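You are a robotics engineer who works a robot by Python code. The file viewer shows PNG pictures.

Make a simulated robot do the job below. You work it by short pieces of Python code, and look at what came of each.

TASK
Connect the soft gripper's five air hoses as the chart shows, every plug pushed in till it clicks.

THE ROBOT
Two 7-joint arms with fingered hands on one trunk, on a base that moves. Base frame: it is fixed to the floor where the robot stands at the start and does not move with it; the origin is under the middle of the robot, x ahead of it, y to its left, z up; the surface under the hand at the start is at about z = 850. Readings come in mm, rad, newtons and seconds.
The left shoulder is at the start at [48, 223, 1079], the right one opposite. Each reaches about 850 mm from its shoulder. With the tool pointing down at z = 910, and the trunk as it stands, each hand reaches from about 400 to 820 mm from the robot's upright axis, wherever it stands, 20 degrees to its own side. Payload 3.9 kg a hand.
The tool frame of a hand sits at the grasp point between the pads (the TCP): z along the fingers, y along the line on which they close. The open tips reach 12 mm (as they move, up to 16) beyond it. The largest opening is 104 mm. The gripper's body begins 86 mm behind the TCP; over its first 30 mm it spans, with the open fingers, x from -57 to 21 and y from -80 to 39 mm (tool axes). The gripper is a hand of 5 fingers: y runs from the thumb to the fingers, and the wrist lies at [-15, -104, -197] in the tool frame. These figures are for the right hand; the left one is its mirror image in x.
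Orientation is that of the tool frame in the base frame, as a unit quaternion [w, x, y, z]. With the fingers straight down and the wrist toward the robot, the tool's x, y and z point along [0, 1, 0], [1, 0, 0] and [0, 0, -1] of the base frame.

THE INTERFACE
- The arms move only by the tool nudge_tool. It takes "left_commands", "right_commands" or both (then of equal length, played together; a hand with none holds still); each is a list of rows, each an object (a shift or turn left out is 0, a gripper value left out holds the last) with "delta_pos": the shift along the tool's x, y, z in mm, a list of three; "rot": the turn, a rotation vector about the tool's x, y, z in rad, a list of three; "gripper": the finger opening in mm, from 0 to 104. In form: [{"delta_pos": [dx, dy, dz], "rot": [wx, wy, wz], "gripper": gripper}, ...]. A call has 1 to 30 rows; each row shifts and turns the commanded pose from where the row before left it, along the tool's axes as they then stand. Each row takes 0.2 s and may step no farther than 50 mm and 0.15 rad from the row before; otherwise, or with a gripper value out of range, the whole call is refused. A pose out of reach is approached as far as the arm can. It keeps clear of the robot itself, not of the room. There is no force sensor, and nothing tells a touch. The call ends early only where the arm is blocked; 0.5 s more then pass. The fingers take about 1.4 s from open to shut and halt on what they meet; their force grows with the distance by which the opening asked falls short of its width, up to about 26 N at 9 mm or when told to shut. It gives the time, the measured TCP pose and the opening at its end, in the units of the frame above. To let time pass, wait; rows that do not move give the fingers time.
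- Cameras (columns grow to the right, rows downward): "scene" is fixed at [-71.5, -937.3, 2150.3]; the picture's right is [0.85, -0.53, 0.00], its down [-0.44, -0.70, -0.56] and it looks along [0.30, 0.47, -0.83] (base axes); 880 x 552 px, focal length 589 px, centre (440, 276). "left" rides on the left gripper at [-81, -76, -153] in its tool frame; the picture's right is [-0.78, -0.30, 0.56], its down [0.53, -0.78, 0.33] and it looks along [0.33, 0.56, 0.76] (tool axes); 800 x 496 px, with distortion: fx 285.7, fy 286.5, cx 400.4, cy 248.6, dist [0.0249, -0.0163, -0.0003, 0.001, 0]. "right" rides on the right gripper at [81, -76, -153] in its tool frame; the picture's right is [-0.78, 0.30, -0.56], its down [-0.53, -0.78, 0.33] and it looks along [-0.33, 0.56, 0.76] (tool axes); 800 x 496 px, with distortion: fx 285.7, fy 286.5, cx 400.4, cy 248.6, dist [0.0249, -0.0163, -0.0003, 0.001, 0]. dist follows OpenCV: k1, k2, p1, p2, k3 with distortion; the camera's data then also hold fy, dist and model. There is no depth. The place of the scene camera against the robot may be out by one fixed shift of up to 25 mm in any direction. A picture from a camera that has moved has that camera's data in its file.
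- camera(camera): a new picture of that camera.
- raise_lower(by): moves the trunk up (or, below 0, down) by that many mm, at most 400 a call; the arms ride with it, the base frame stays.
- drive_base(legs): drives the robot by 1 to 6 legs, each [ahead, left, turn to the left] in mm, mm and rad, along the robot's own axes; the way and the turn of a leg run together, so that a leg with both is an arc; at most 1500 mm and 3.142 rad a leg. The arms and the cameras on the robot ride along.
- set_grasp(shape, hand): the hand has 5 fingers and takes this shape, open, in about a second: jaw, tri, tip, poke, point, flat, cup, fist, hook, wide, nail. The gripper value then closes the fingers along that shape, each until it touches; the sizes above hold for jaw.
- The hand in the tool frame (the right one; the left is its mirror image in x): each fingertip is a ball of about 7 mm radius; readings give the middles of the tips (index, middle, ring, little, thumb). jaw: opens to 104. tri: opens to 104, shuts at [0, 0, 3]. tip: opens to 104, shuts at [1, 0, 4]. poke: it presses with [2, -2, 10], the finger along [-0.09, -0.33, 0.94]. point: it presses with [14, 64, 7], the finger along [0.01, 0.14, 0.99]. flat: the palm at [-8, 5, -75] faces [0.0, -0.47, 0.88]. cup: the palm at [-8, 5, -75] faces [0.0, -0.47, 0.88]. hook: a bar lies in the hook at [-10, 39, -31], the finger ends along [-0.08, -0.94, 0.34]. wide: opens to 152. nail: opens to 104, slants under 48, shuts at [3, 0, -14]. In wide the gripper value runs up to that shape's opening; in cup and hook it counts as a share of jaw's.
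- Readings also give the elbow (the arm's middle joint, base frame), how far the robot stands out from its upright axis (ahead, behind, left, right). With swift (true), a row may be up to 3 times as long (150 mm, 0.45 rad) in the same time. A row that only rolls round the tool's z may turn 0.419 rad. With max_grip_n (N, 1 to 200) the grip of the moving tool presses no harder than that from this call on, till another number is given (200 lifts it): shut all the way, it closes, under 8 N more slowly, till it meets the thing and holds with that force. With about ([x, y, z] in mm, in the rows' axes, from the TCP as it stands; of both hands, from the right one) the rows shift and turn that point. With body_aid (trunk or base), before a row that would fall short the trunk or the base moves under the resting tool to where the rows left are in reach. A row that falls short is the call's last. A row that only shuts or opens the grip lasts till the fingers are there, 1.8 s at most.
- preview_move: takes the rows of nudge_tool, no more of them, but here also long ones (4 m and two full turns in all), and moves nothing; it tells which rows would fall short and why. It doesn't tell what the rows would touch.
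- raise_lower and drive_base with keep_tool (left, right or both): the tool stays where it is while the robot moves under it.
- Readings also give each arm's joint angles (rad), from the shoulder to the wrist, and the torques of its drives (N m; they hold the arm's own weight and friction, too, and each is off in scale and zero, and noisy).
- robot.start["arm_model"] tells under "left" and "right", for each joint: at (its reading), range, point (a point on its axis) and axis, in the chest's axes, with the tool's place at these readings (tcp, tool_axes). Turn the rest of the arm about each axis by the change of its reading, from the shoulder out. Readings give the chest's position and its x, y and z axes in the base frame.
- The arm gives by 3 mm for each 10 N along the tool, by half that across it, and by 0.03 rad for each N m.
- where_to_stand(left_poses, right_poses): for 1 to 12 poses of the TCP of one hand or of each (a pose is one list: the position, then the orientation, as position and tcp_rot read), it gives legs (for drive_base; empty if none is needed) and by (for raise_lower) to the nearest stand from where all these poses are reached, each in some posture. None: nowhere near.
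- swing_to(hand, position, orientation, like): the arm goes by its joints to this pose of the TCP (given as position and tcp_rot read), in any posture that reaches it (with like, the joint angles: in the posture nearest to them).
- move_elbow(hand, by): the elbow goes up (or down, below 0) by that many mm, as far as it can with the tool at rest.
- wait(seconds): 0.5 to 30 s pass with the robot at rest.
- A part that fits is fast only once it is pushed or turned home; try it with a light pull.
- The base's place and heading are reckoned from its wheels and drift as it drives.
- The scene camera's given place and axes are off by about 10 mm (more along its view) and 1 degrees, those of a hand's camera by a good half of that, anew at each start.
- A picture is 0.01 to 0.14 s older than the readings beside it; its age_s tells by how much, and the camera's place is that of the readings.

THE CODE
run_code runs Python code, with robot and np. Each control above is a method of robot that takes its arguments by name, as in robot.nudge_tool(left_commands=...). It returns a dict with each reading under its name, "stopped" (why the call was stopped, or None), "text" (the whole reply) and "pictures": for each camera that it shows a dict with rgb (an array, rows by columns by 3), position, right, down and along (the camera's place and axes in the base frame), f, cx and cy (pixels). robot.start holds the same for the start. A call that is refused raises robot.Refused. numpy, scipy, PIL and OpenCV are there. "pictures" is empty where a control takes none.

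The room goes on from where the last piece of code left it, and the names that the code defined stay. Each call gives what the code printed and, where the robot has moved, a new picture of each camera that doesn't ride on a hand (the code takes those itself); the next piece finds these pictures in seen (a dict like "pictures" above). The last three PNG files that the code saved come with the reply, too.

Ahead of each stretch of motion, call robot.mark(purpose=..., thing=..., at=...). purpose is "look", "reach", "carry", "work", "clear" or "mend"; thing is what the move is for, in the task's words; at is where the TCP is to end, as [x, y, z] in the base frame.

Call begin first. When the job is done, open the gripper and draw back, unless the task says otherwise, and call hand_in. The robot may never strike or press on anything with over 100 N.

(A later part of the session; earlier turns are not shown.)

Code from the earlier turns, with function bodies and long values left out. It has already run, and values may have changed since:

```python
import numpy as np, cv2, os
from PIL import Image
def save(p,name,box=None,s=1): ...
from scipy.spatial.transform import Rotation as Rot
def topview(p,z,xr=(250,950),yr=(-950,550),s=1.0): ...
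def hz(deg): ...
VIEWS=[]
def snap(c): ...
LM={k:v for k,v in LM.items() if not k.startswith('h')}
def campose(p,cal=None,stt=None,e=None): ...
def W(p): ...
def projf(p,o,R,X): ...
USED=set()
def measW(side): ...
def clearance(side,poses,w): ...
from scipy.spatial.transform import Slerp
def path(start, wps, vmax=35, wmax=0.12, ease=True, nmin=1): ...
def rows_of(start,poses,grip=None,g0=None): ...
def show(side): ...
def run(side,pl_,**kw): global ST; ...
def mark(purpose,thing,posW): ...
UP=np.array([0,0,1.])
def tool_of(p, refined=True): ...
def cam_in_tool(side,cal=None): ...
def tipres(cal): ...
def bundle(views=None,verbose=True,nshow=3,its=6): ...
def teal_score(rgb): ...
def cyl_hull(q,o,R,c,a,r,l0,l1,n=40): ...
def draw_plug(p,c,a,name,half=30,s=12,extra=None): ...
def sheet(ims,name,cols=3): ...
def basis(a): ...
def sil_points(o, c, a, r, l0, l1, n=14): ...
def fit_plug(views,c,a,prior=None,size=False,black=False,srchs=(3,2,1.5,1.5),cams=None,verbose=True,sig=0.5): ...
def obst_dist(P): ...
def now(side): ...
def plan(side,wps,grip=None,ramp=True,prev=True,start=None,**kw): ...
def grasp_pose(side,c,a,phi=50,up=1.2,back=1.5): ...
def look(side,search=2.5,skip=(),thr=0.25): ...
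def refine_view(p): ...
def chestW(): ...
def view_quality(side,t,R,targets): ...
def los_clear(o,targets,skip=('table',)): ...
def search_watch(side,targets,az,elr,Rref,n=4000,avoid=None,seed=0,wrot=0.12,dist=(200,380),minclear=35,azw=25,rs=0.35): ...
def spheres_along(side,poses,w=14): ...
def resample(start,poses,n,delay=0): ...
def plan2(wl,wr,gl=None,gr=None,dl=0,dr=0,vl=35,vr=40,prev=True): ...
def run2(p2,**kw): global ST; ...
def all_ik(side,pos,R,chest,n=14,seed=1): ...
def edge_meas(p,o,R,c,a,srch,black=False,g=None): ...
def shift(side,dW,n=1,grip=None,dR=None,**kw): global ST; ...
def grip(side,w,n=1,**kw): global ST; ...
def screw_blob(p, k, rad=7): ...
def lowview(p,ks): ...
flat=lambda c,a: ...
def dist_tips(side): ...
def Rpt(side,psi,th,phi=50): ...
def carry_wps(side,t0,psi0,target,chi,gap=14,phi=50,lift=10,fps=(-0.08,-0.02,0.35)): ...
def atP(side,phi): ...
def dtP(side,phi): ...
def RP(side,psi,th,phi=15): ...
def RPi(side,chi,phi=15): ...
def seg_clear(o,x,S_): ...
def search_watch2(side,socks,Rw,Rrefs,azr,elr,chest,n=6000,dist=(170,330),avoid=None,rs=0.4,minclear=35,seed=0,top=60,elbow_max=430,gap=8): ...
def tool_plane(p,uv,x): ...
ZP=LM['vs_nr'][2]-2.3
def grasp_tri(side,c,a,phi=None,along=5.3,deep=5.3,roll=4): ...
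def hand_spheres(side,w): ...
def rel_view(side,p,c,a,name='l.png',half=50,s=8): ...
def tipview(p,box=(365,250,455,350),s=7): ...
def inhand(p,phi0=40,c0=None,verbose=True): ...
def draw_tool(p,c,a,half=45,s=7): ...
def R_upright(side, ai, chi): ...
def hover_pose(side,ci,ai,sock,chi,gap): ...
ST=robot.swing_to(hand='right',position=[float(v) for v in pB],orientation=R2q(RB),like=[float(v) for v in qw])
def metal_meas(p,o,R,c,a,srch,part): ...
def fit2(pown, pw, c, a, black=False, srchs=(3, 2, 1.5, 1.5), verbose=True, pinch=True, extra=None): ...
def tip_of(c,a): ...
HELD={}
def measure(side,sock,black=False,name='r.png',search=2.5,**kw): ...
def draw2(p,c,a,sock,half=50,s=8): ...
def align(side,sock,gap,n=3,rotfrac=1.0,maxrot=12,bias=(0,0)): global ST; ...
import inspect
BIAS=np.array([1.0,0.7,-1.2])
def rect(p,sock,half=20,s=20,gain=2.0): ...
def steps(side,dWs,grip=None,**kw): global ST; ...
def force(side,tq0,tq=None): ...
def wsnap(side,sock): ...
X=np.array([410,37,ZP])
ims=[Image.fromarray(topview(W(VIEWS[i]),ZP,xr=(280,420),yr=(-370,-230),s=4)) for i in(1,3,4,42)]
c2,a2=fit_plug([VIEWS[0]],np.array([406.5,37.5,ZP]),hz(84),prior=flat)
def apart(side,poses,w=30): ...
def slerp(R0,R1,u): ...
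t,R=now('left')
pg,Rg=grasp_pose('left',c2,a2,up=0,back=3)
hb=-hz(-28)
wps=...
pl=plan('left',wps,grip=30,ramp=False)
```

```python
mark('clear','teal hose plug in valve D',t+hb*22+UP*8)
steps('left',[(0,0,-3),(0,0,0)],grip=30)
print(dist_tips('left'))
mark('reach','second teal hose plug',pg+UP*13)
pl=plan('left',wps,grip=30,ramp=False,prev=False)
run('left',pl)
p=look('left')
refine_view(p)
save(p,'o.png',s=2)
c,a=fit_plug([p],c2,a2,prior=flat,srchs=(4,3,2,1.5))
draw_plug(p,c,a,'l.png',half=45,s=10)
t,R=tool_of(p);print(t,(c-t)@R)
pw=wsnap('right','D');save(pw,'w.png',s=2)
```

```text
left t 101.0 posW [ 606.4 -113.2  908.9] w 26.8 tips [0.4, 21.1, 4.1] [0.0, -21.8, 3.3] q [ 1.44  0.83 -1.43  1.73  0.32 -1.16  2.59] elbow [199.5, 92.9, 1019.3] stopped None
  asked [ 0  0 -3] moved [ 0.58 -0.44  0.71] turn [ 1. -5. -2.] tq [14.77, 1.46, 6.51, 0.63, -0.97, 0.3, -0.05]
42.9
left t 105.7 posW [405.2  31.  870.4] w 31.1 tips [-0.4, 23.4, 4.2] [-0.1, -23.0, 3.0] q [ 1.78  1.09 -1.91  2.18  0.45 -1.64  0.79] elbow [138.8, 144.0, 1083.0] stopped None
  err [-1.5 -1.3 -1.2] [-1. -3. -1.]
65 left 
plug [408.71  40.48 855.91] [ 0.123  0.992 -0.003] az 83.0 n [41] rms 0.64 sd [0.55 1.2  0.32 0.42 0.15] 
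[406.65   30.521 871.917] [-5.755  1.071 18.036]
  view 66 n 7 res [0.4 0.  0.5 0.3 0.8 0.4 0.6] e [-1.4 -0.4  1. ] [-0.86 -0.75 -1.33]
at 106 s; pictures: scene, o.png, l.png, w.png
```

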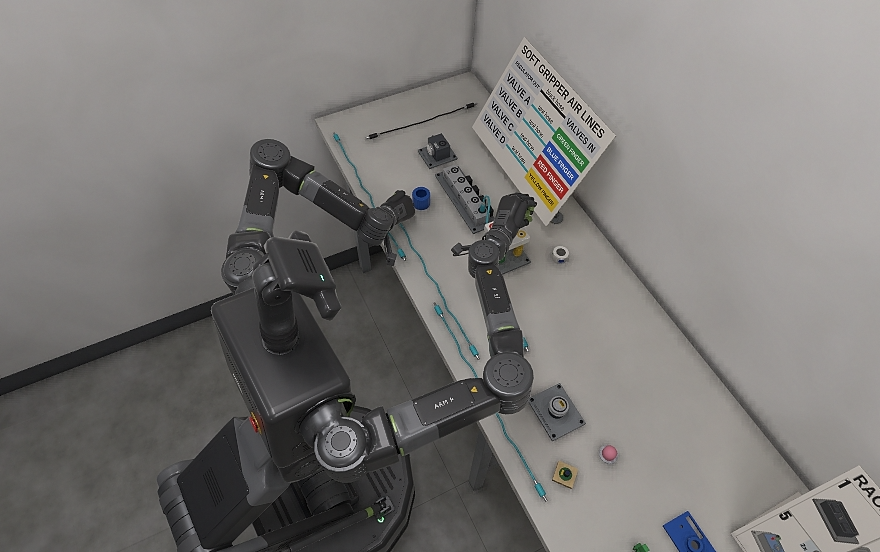

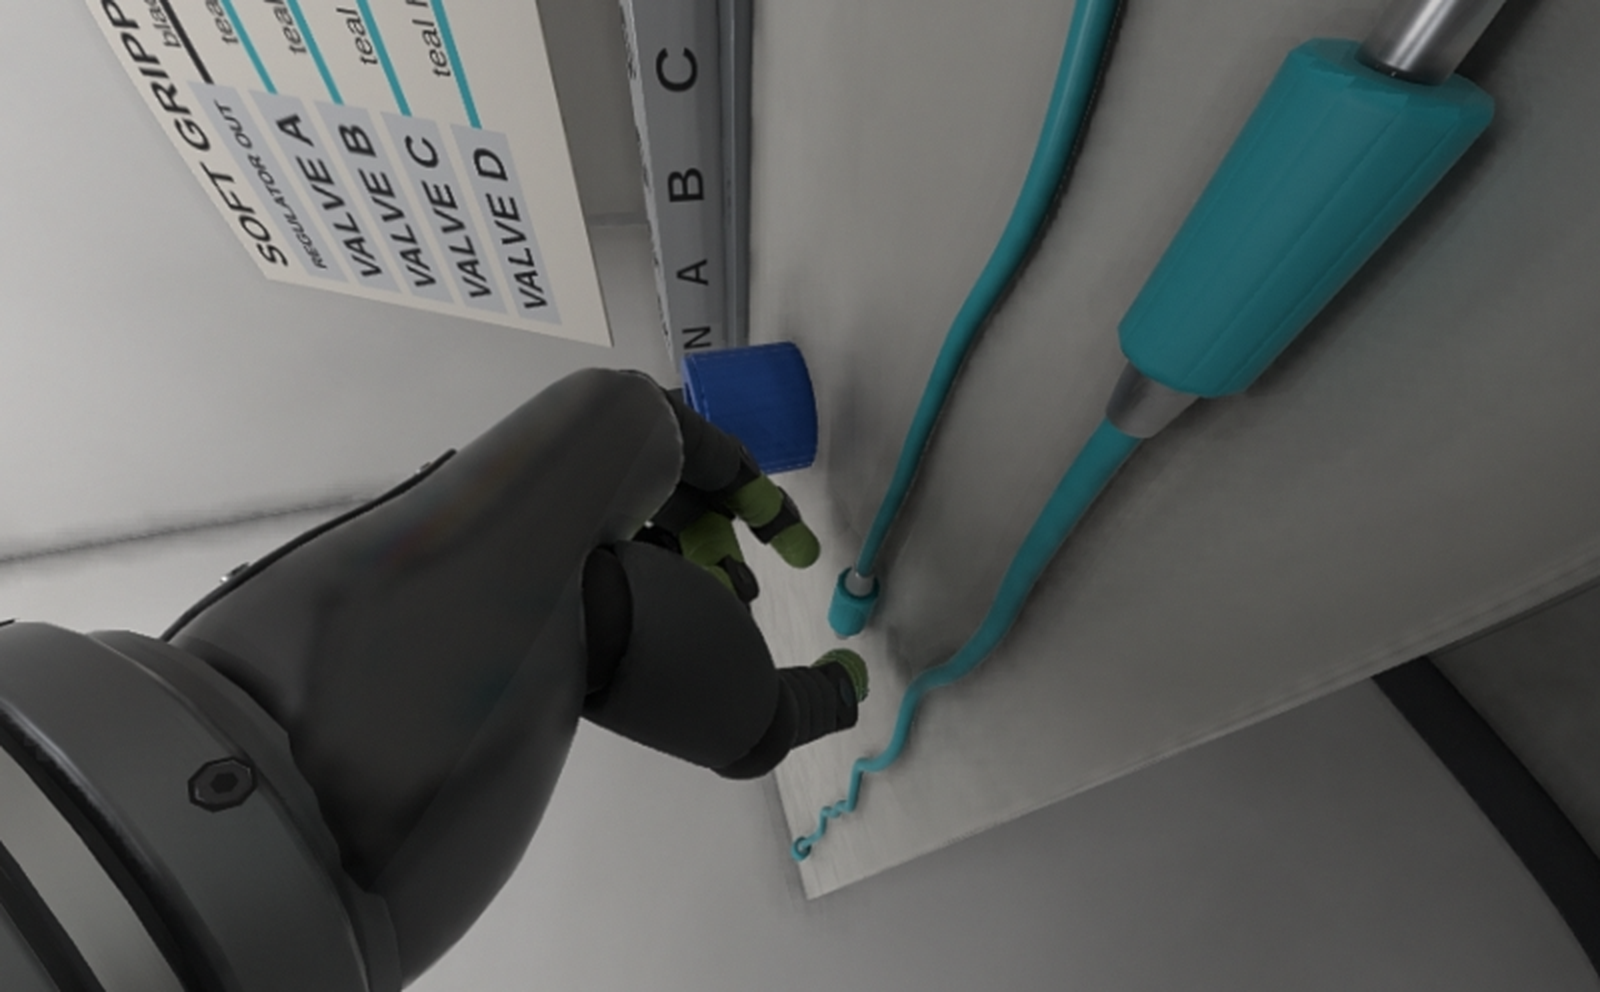

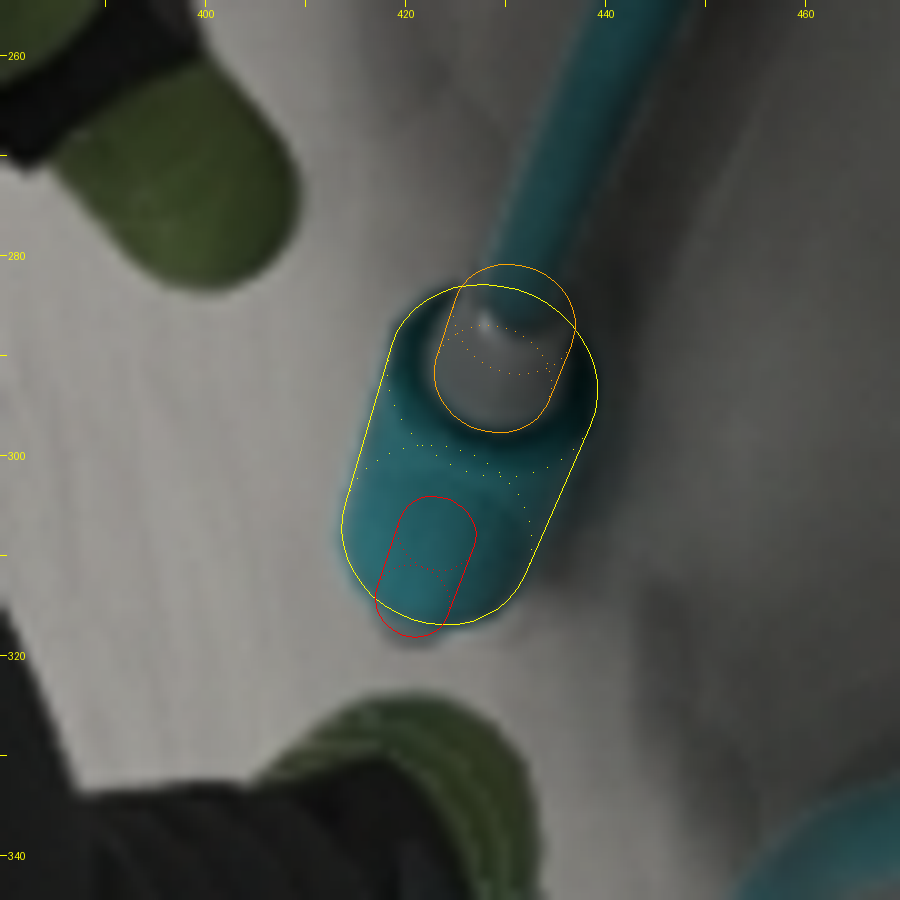

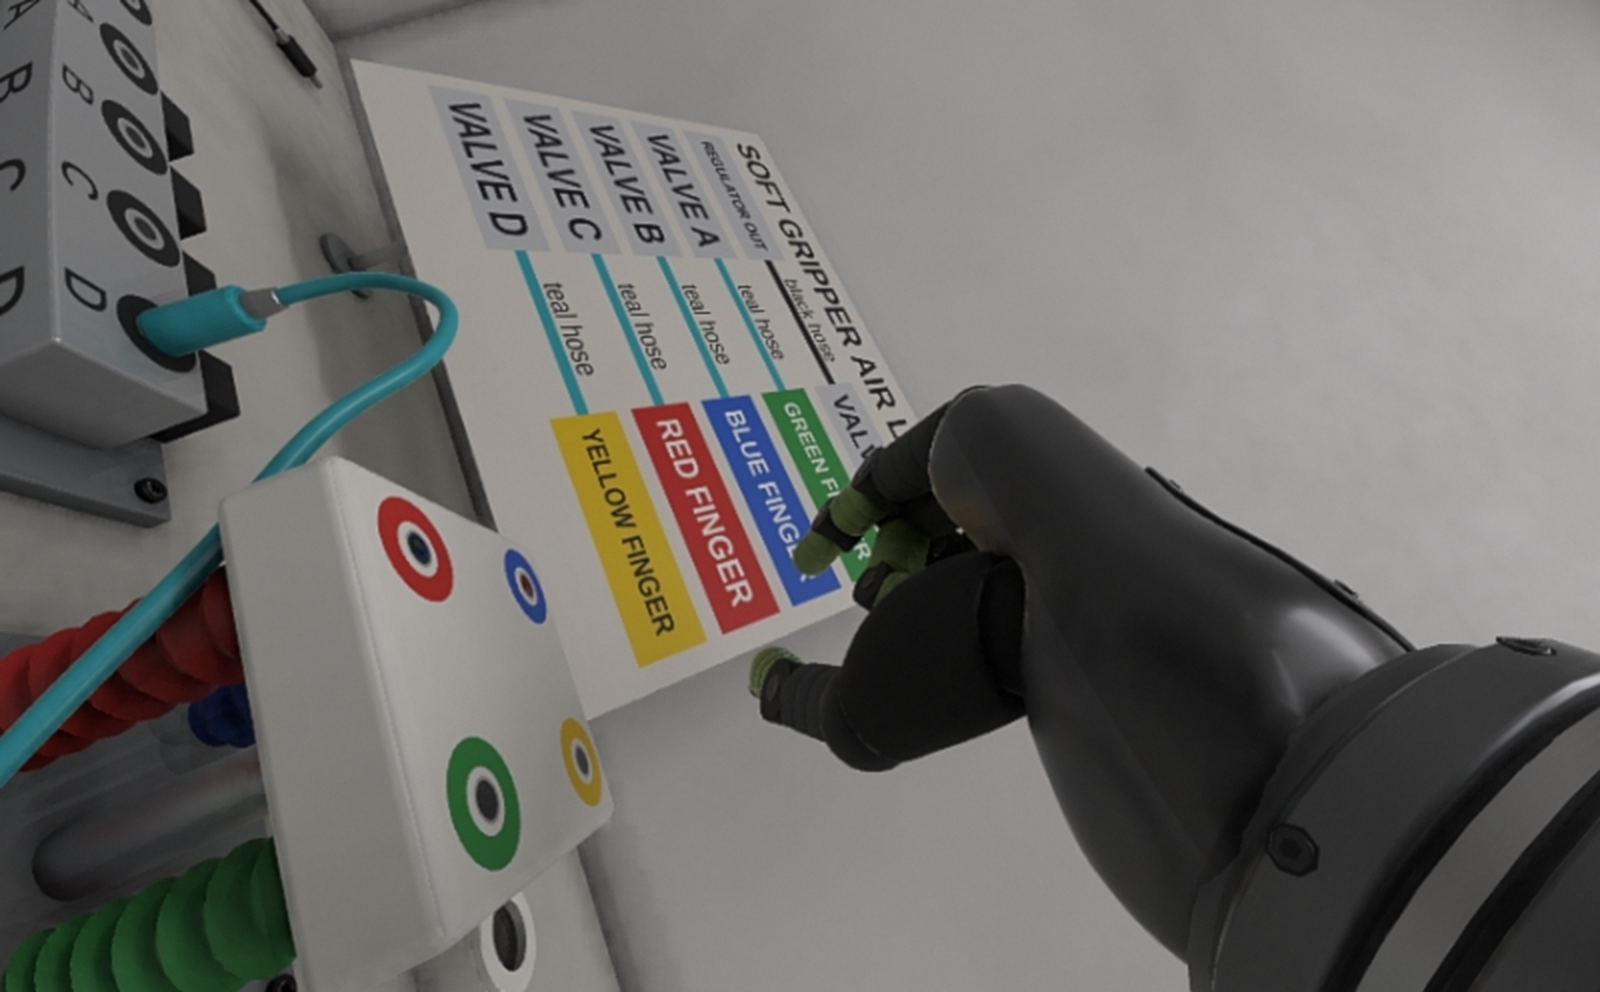

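```python
def pick(side,c,a,t,zcmd=857.3,back=3.5,name='plug'):
    pg,Rg=grasp_pose(side,c,a,up=0,back=back);pg[2]=zcmd;d=pg-t;print('down',d.round(1))
    mark('reach',name,pg)
    steps(side,[d*[0.7,0.7,0.4],d*[0.3,0.3,0.35],d*[0,0,0.25]])
    grip(side,0,n=6,max_grip_n=5);print('D',dist_tips(side))
cm=(c+c2)/2;cm[2]=ZP
pick('left',cm,hz(84),t,name='second teal hose plug')
p=snap('left');ci,ai=inhand(p,50);t,R=tool_of(p);draw_plug(p,t+R@ci,R@ai,'l.png',half=45,s=10);print(t)
```

```text
down [  0.9   2.4 -14.6]
left t 106.6 posW [407.4  31.9 860.6] w 31.1 tips [0.4, 22.4, 4.5] [0.8, -22.6, 3.1] q [ 1.75  1.08 -1.92  2.17  0.41 -1.62  0.81] elbow [138.6, 143.7, 1080.7] stopped None
  asked [  0.9   2.4 -14.6] moved [  1.75   2.17 -12.21] turn [ 3. -4. -1.] tq [9.7, -0.92, 4.48, -0.23, -0.58, 0.23, 0.13]
left t 108.4 posW [409.2  33.1 860.3] w 4.6 tips [0.1, 11.6, 4.6] [0.2, -11.8, 2.8] q [ 1.74  1.08 -1.92  2.17  0.4  -1.62  0.81] elbow [134.8, 141.2, 1081.3] stopped None
D 23.5
in hand c [2.  0.1 9.7] a [ 0.636 -0.016  0.771] phi 50.5 along 5.8 out 2.4
[408.848  31.972 860.991]
at 108 s; pictures: scene, l.png
```

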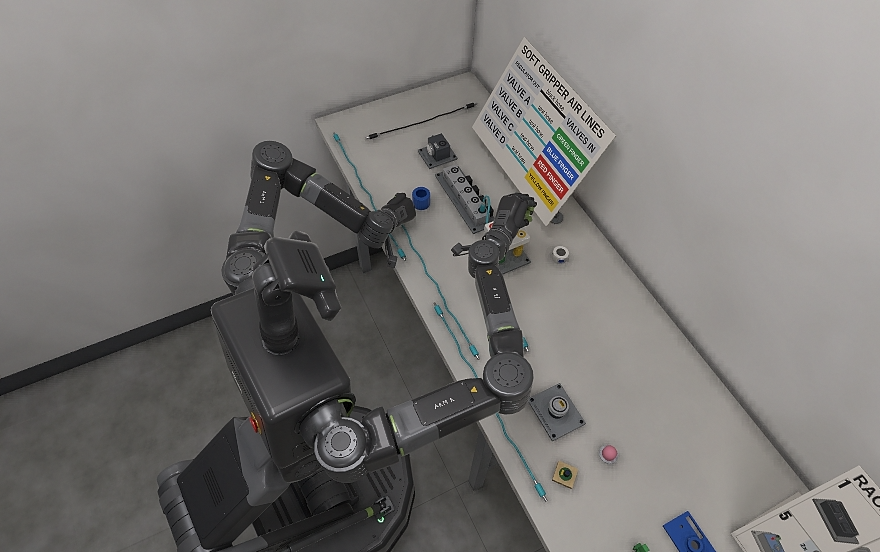

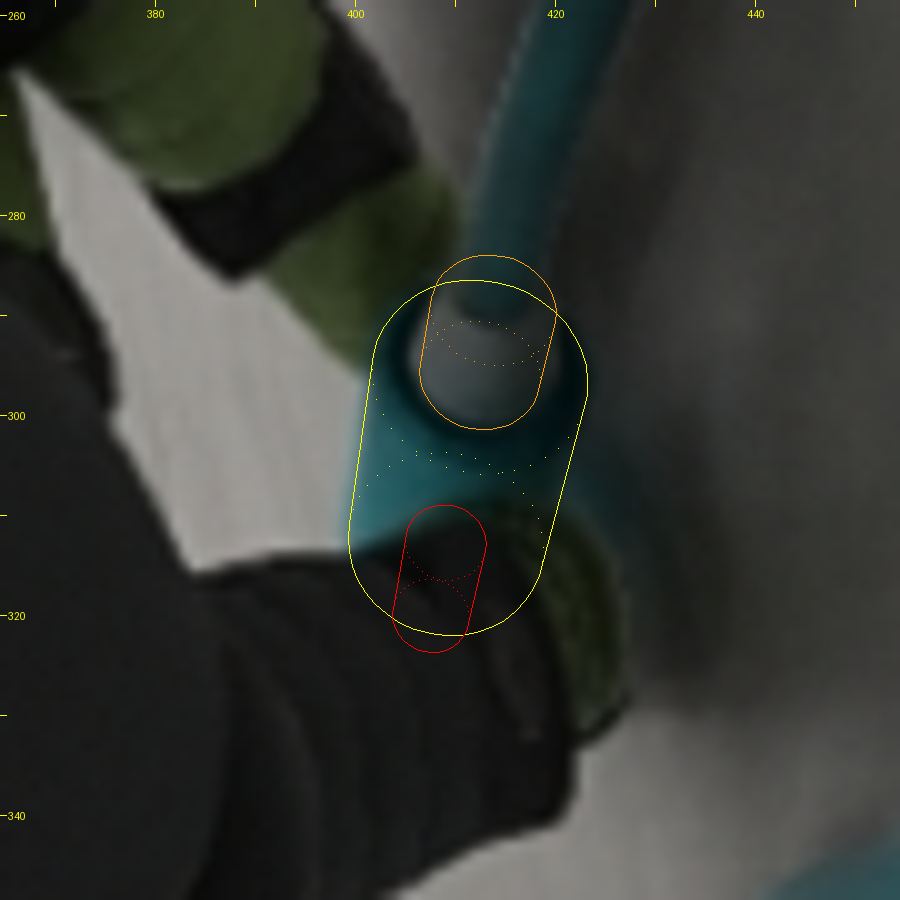

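```python
mark('carry','second teal hose plug to valve C',LM['C']+UP*42)
steps('left',[(0,0,5),(0,0,7),(0,0,8),(0,0,10)]);print('D',dist_tips('left'))
p=snap('left');ci,ai=inhand(p,50);t,R=tool_of(p);draw_plug(p,t+R@ci,R@ai,'l.png',half=45,s=10);print(t)
```

```text
left t 109.6 posW [407.2  32.7 888.5] w 3.8 tips [-1.6, 10.9, 5.5] [0.6, -14.6, 3.3] q [ 1.8   1.1  -1.87  2.19  0.48 -1.65  0.75] elbow [135.7, 149.0, 1089.1] stopped None
  asked [ 0  0 30] moved [-1.02  0.93 25.87] turn [-3. 10.  4.] tq [11.59, -0.95, 5.95, -0.14, -0.92, -0.16, 0.0]
D 25.7
in hand c [ 3.1  0.8 12.9] a [ 0.664 -0.005  0.748] phi 48.4 along 8.7 out 2.9
[407.883  32.84  886.78 ]
at 110 s; pictures: scene, l.png
```

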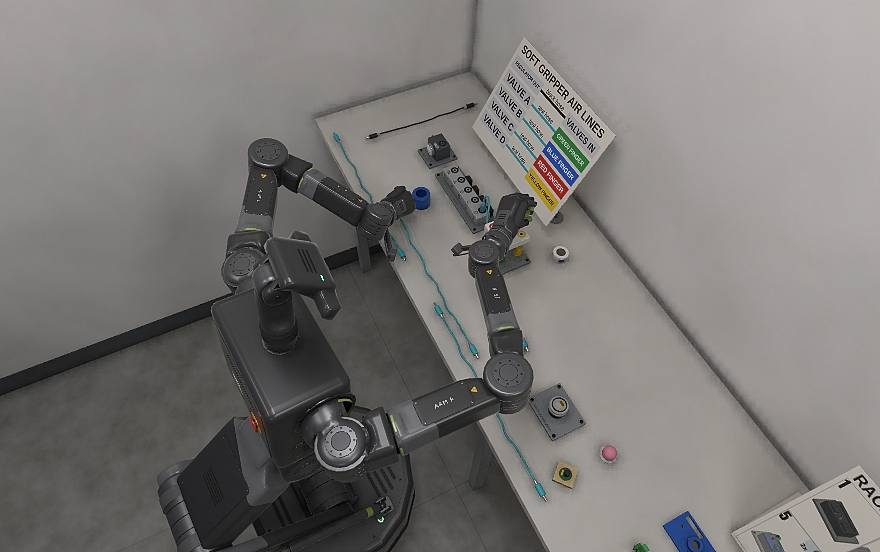

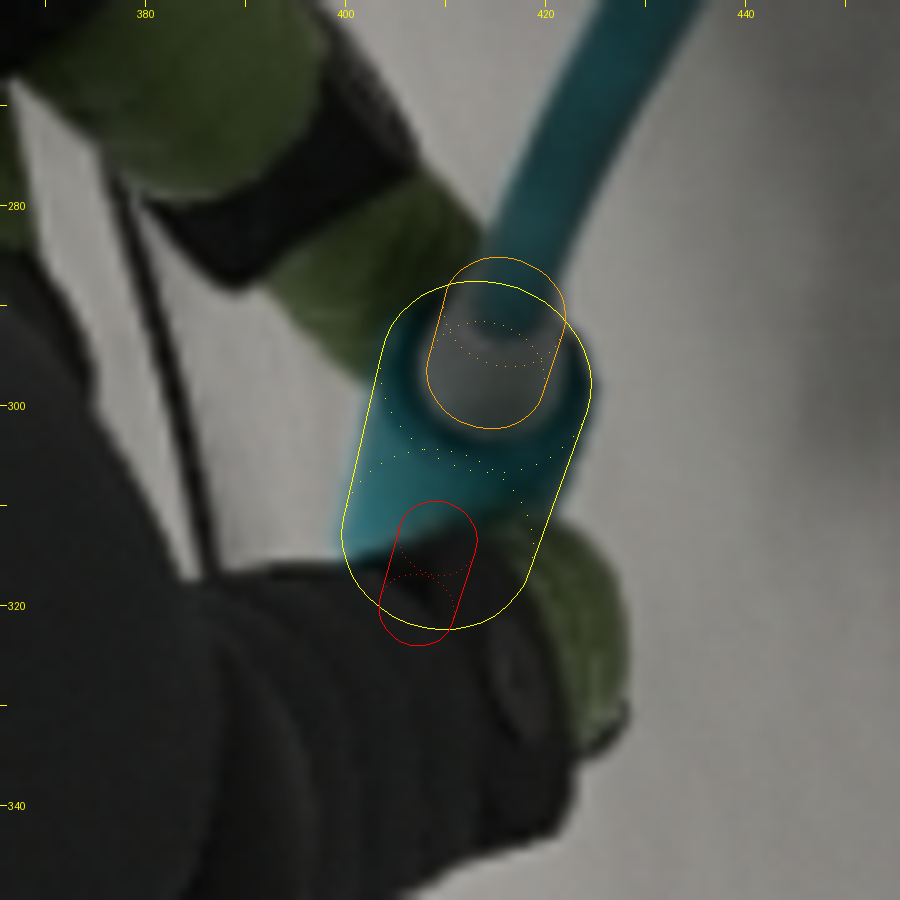

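```python
w1=[(np.array([425,5,915.]),Rpt('left',112,10)),(np.array([460,-35,945.]),Rpt('left',135,35))]
w2=[(np.array([510,-62,962.]),Rpt('left',148,62)),(np.array([570,-68,960.]),Rpt('left',152,98))]
pl=plan('left',w1+w2,vmax=20,wmax=0.1);print(apart('left',pl[1],14))
```

```text
left 25 rows; clearance {'table': (29.9, 0, 1), 'ring': (24.6, 0, 9)}
every row is in reach
29
at 110 s; pictures: scene
```

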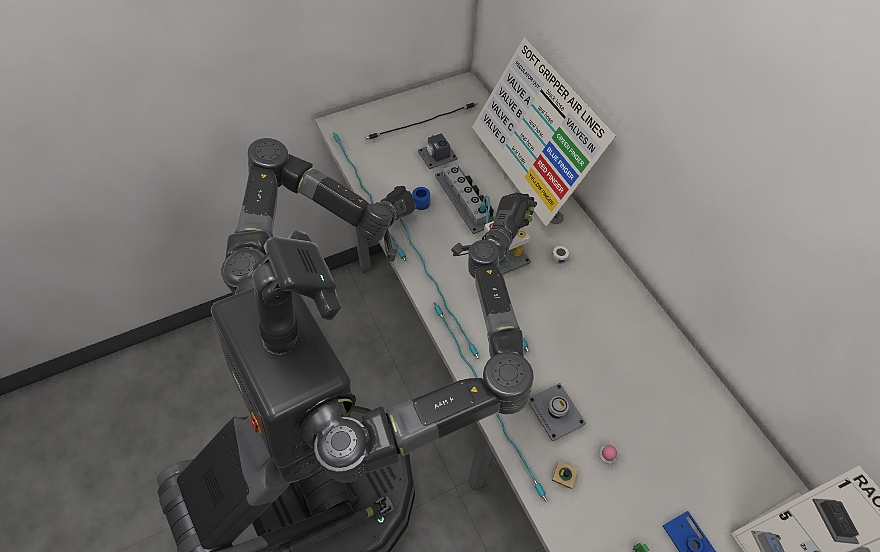

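```python
w1=[(np.array([420,12,918.]),Rpt('left',112,10)),(np.array([450,-15,950.]),Rpt('left',135,35))]
w2=[(np.array([505,-42,966.]),Rpt('left',148,62)),(np.array([570,-62,960.]),Rpt('left',152,98))]
pl=plan('left',w1+w2,vmax=20,wmax=0.1);ap=apart('left',pl[1],14);print(ap)
assert ap>35
k=11
run('left',(pl[0][:k],pl[1][:k]));D=dist_tips('left');print('D',D)
assert D>20
run('left',(pl[0][k:],pl[1][k:]),max_grip_n=10);print('D',dist_tips('left'))
p=snap('left');ci,ai=inhand(p,35);t,R=tool_of(p);draw_plug(p,t+R@ci,R@ai,'l.png',half=45,s=10);print(t,R@ai)
pw=wsnap('right','D');save(pw,'w.png',s=2)
```

```text
left 25 rows; clearance {'table': (30.2, 0, 1), 'ring': (25.1, 0, 9)}
every row is in reach
40
left t 112.5 posW [442.1  -8.8 945.2] w 3.8 tips [-1.6, 10.9, 5.5] [0.6, -14.6, 3.3] q [ 1.92  0.86 -1.68  1.78  1.03 -1.88  1.37] elbow [191.5, 101.5, 1126.9] stopped None
  err [-0.3  0.6  0.3] [-3. -0. -6.]
D 25.7
left t 115.9 posW [567.6 -60.9 961.5] w 2.5 tips [-1.6, 10.9, 5.5] [-0.2, -13.4, 3.9] q [ 1.63  0.98 -1.47  1.84  0.59 -1.24  2.37] elbow [165.5, 126.1, 1070.0] stopped None
  err [-2.4  1.1  1.5] [-4. -1. -5.]
D 24.4
in hand c [ 1.6 -1.2  9.6] a [0.736 0.004 0.677] phi 42.6 along 5.1 out 1.9
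[568.393 -61.712 959.222] [ 0.012 -0.007 -1.   ]
  view 70 n 7 res [0.4 0.1 0.4 0.3 0.7 0.4 0.5] e [-1.5 -0.3  0.9] [-0.85 -0.81 -1.39]
at 116 s; pictures: scene, l.png, w.png
```

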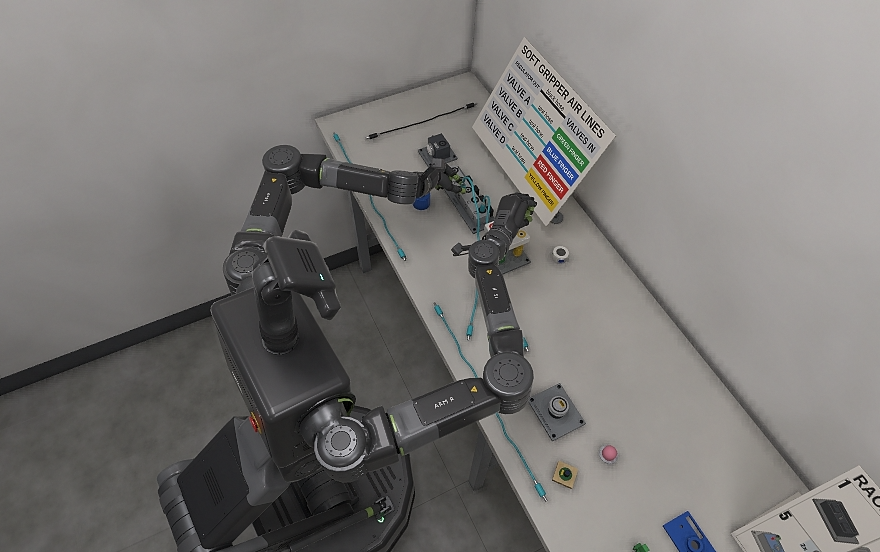

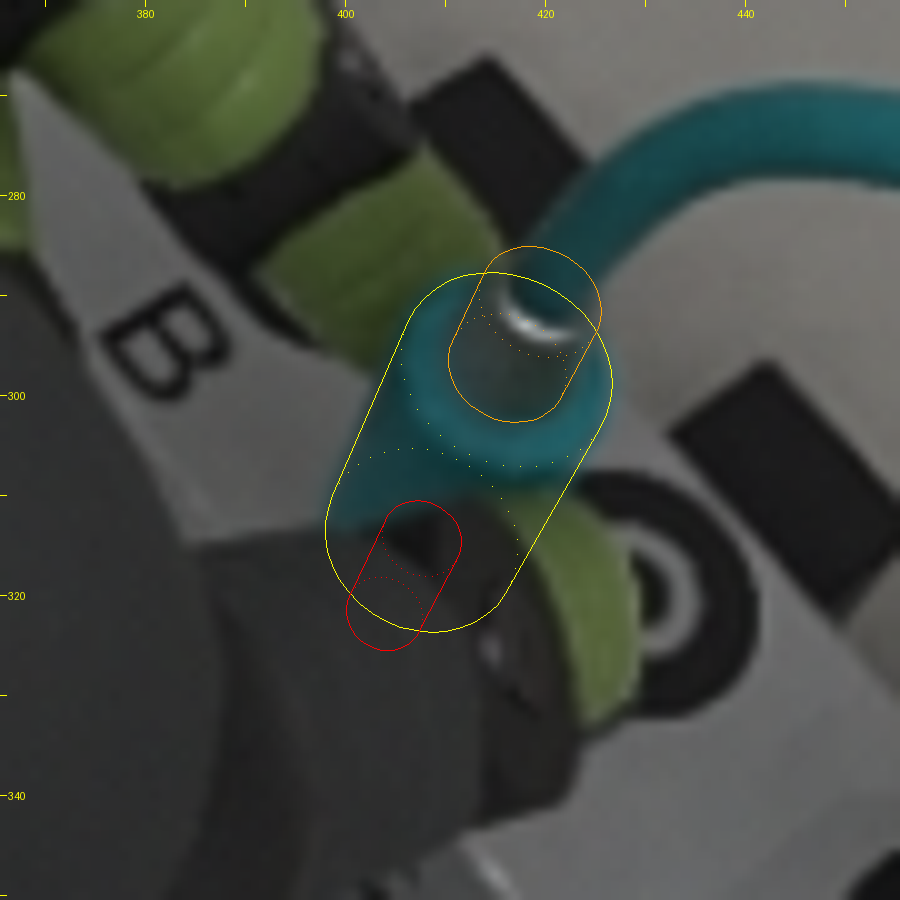

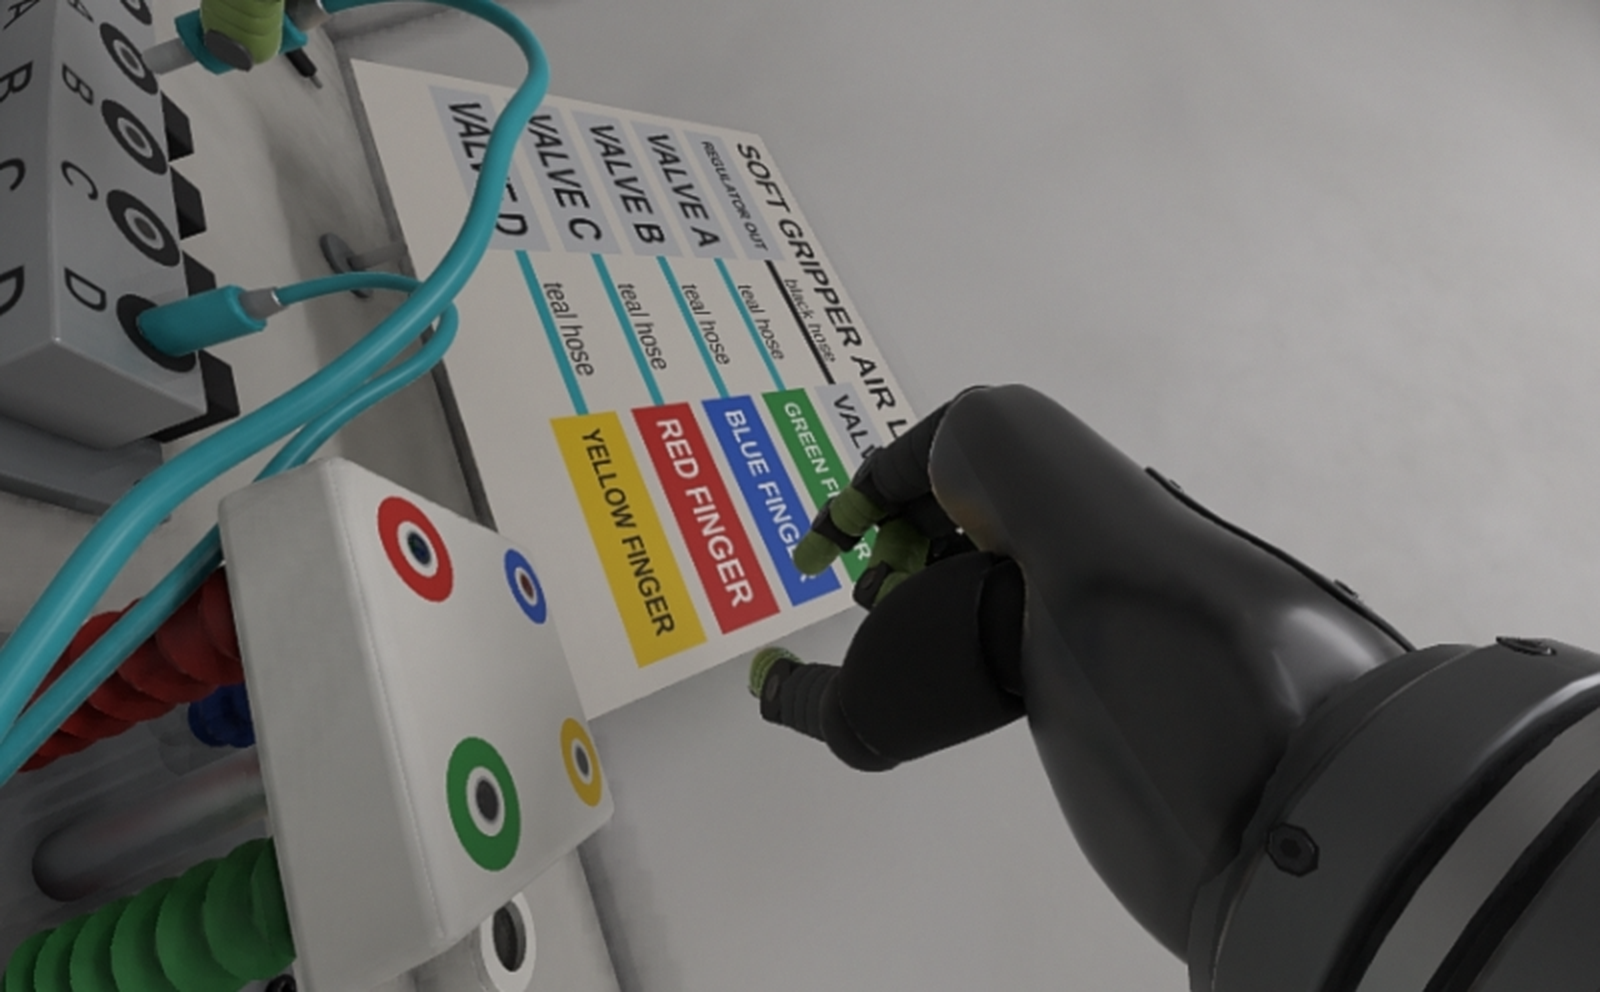

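```python
HELD['c'],HELD['a']=ci,ai
c,a=measure('left','C',name='l.png')
ph,Rh=hover_pose('left',HELD['c'],HELD['a'],'C',-28,8)
t,R=now('left')
pl=plan('left',[((t+ph)/2+np.array([5,0,9]),slerp(R,Rh,0.6)),(ph,Rh)],vmax=16,wmax=0.08)
run('left',pl)
c,a=measure('left','C',near=True)
print('with bias',(tip_of(c,a)+BIAS-LM['C']).round(2));tq0=ST['left_joint torques']
rect(HELD['views'][1],'C').save('w.png')
```

```text
view 71 n 7 res [0.3 0.  0.2 0.2 0.2 0.2 0.2] e [0.4 0.8 1.7] [0.1  0.01 0.42]
  view 72 n 7 res [0.4 0.1 0.5 0.3 0.6 0.4 0.5] e [-1.5 -0.3  0.9] [-0.85 -0.82 -1.39]
fit n [21, 11, 18, 4] rms 0.95 axis [ 0.002 -0.023 -1.   ] in tool [ 1.5 -2.4  8.2] phi 42.5 ay -0.015
tip-sock [-39.63   6.13  38.64] tilt 1.3 D 24.4
left 5 rows; clearance {'valves': (29.0, 4, 1)}
every row is in reach
left t 117.4 posW [609.8 -68.7 930.5] w 3.0 tips [-1.6, 10.9, 5.5] [-0.2, -13.4, 3.9] q [ 1.61  0.87 -1.52  1.66  0.55 -1.18  2.37] elbow [194.2, 101.2, 1056.8] stopped None
  err [ 1.4 -0.2  2.1] [3. 3. 3.]
  view 73 n 5 res [0.  0.6 0.3 0.3 0. ] e [-0.8 -0.3  0.6] [-1.17  0.37  1.  ]
  view 74 n 6 res [0.3 0.2 0.3 0.7 0.4 0.5] e [-1.3 -0.2  1. ] [-0.91 -0.8  -1.32]
fit n [18, 17, 20, 8] rms 0.97 axis [ 0.007 -0.009 -1.   ] in tool [ 0.7 -2.6  6.9] phi 43.3 ay -0.019
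tip-sock [1.63 0.56 9.18] tilt 0.6 D 24.4
with bias [2.63 1.26 7.98]
at 117 s; pictures: scene, l.png, r.png, w.png
```

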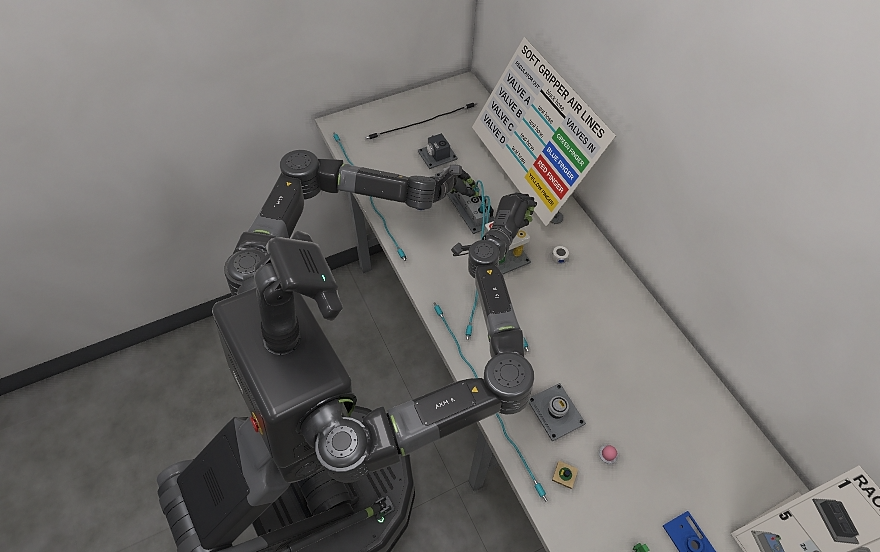

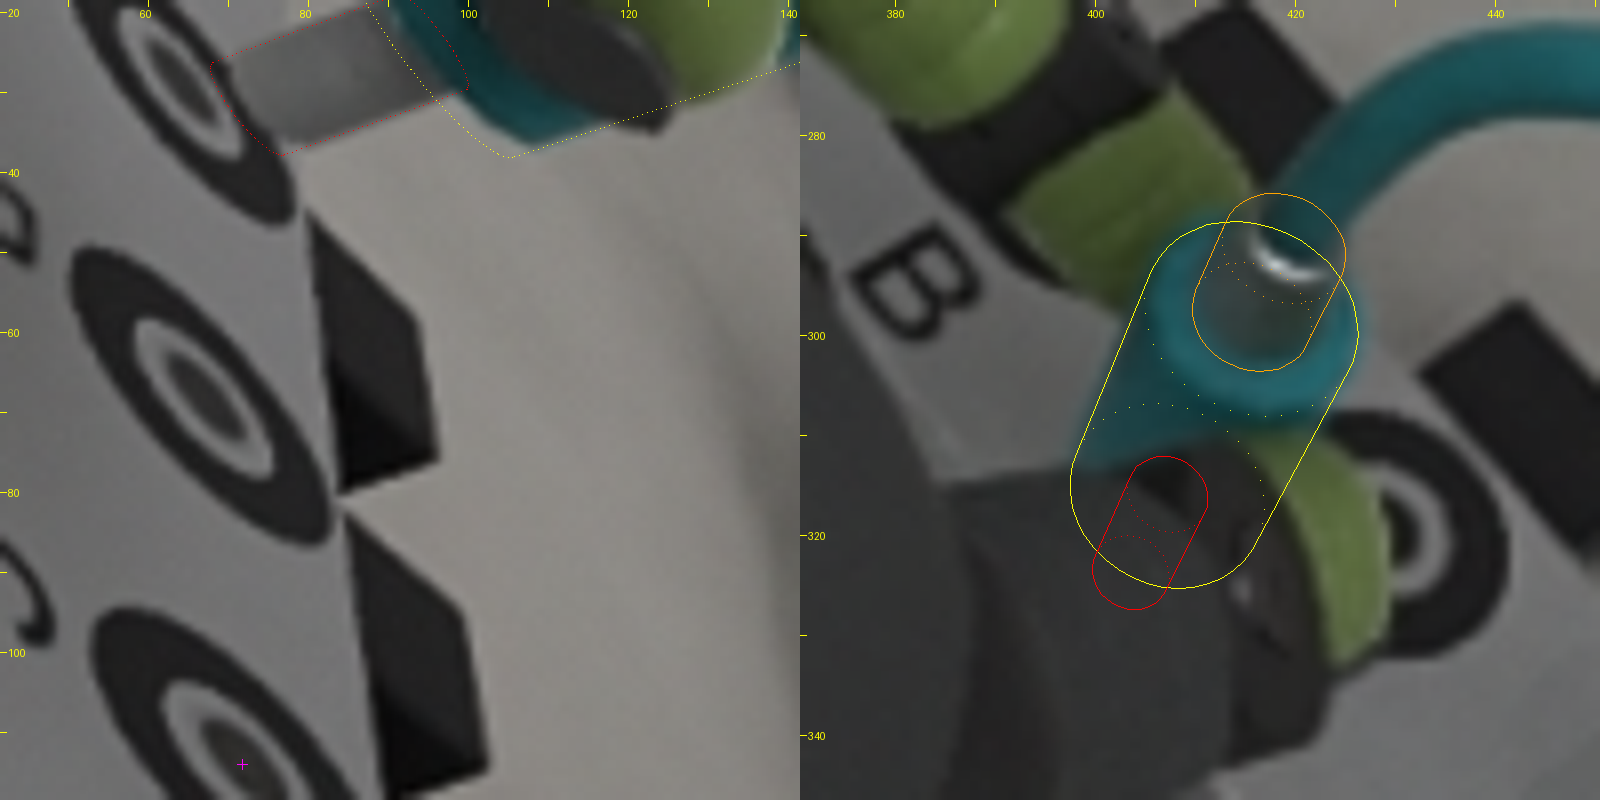

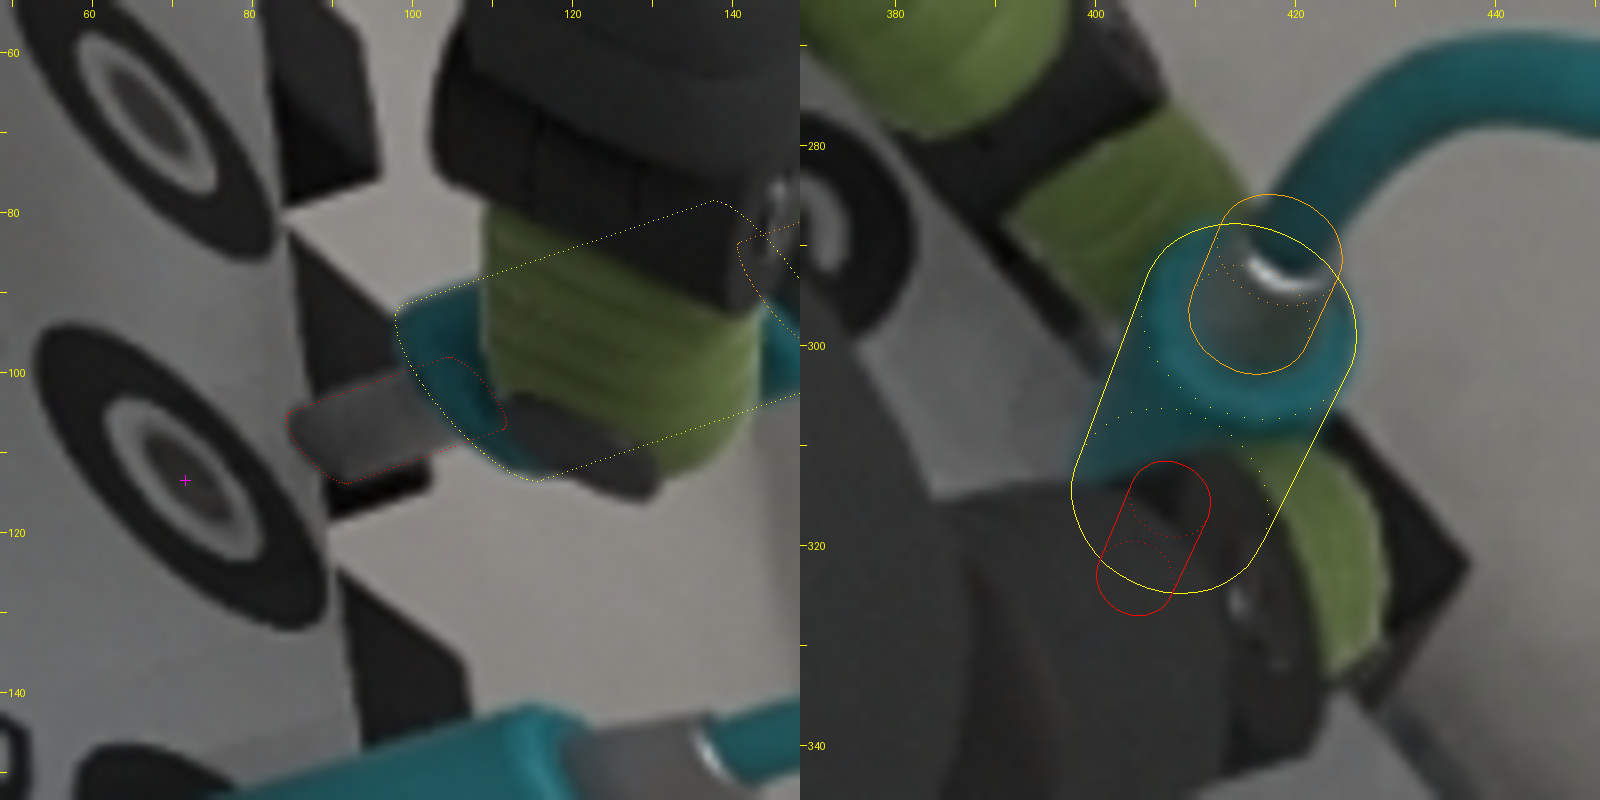

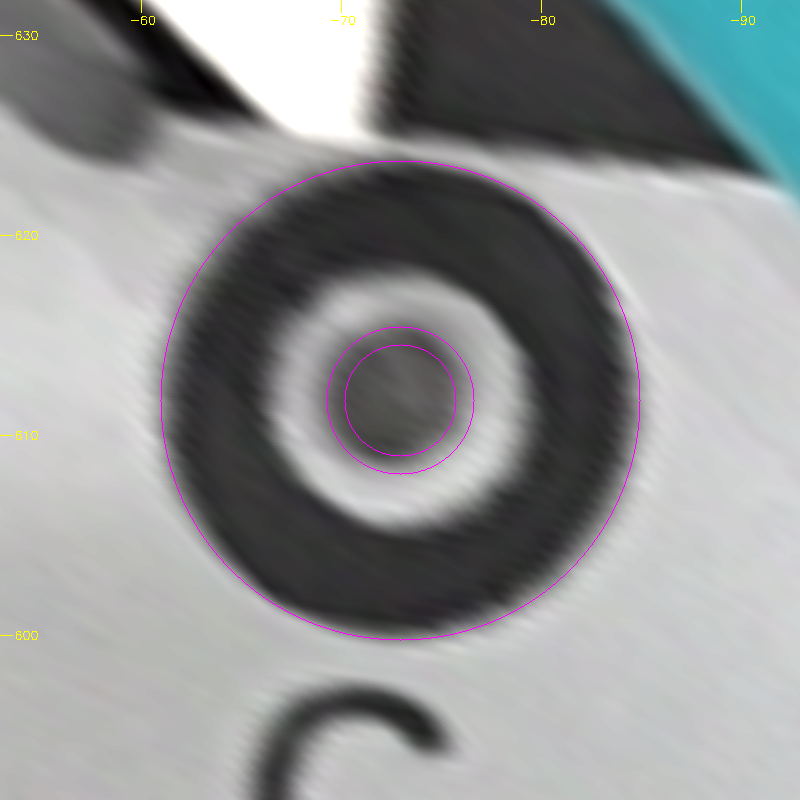

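```python
BIAS=np.array([0.3,0.2,-1.2])
mark('work','second teal hose plug into valve C',LM['C']+UP*19)
steps('left',[(-1.6,-0.7,-3),(-0.5,-0.1,-3.5)])
c,a=measure('left','C',near=True)
print('with bias',(tip_of(c,a)+BIAS-LM['C']).round(2));tq0=ST['left_joint torques']
rect(HELD['views'][1],'C').save('w.png')
```

```text
left t 118.1 posW [607.3 -70.1 922.7] w 3.0 tips [-1.6, 10.9, 5.5] [-0.2, -13.4, 3.9] q [ 1.6   0.87 -1.52  1.67  0.53 -1.18  2.39] elbow [195.7, 103.2, 1054.1] stopped None
  asked [-2.1 -0.8 -6.5] moved [-3.53 -0.55 -7.83] turn [-2. -1.  1.] tq [15.31, 1.01, 6.82, 0.11, -1.03, 0.34, -0.01]
  view 75 n 7 res [0.6 0.9 0.8 0.2 0.1 0.8 1.5] e [-0.5  1.1  0.7] [ 0.29 -0.31  0.02]
  view 76 n 6 res [0.3 0.3 0.3 0.6 0.5 0.6] e [-1.4 -0.2  1. ] [-0.89 -0.82 -1.37]
fit n [20, 13, 12, 9] rms 1.13 axis [ 0.027  0.019 -0.999] in tool [ 0.8 -2.7  7.1] phi 43.5 ay 0.016
tip-sock [-0.36 -0.52  2.73] tilt 1.9 D 24.4
with bias [-0.06 -0.32  1.53]
at 118 s; pictures: scene, r.png, w.png
```

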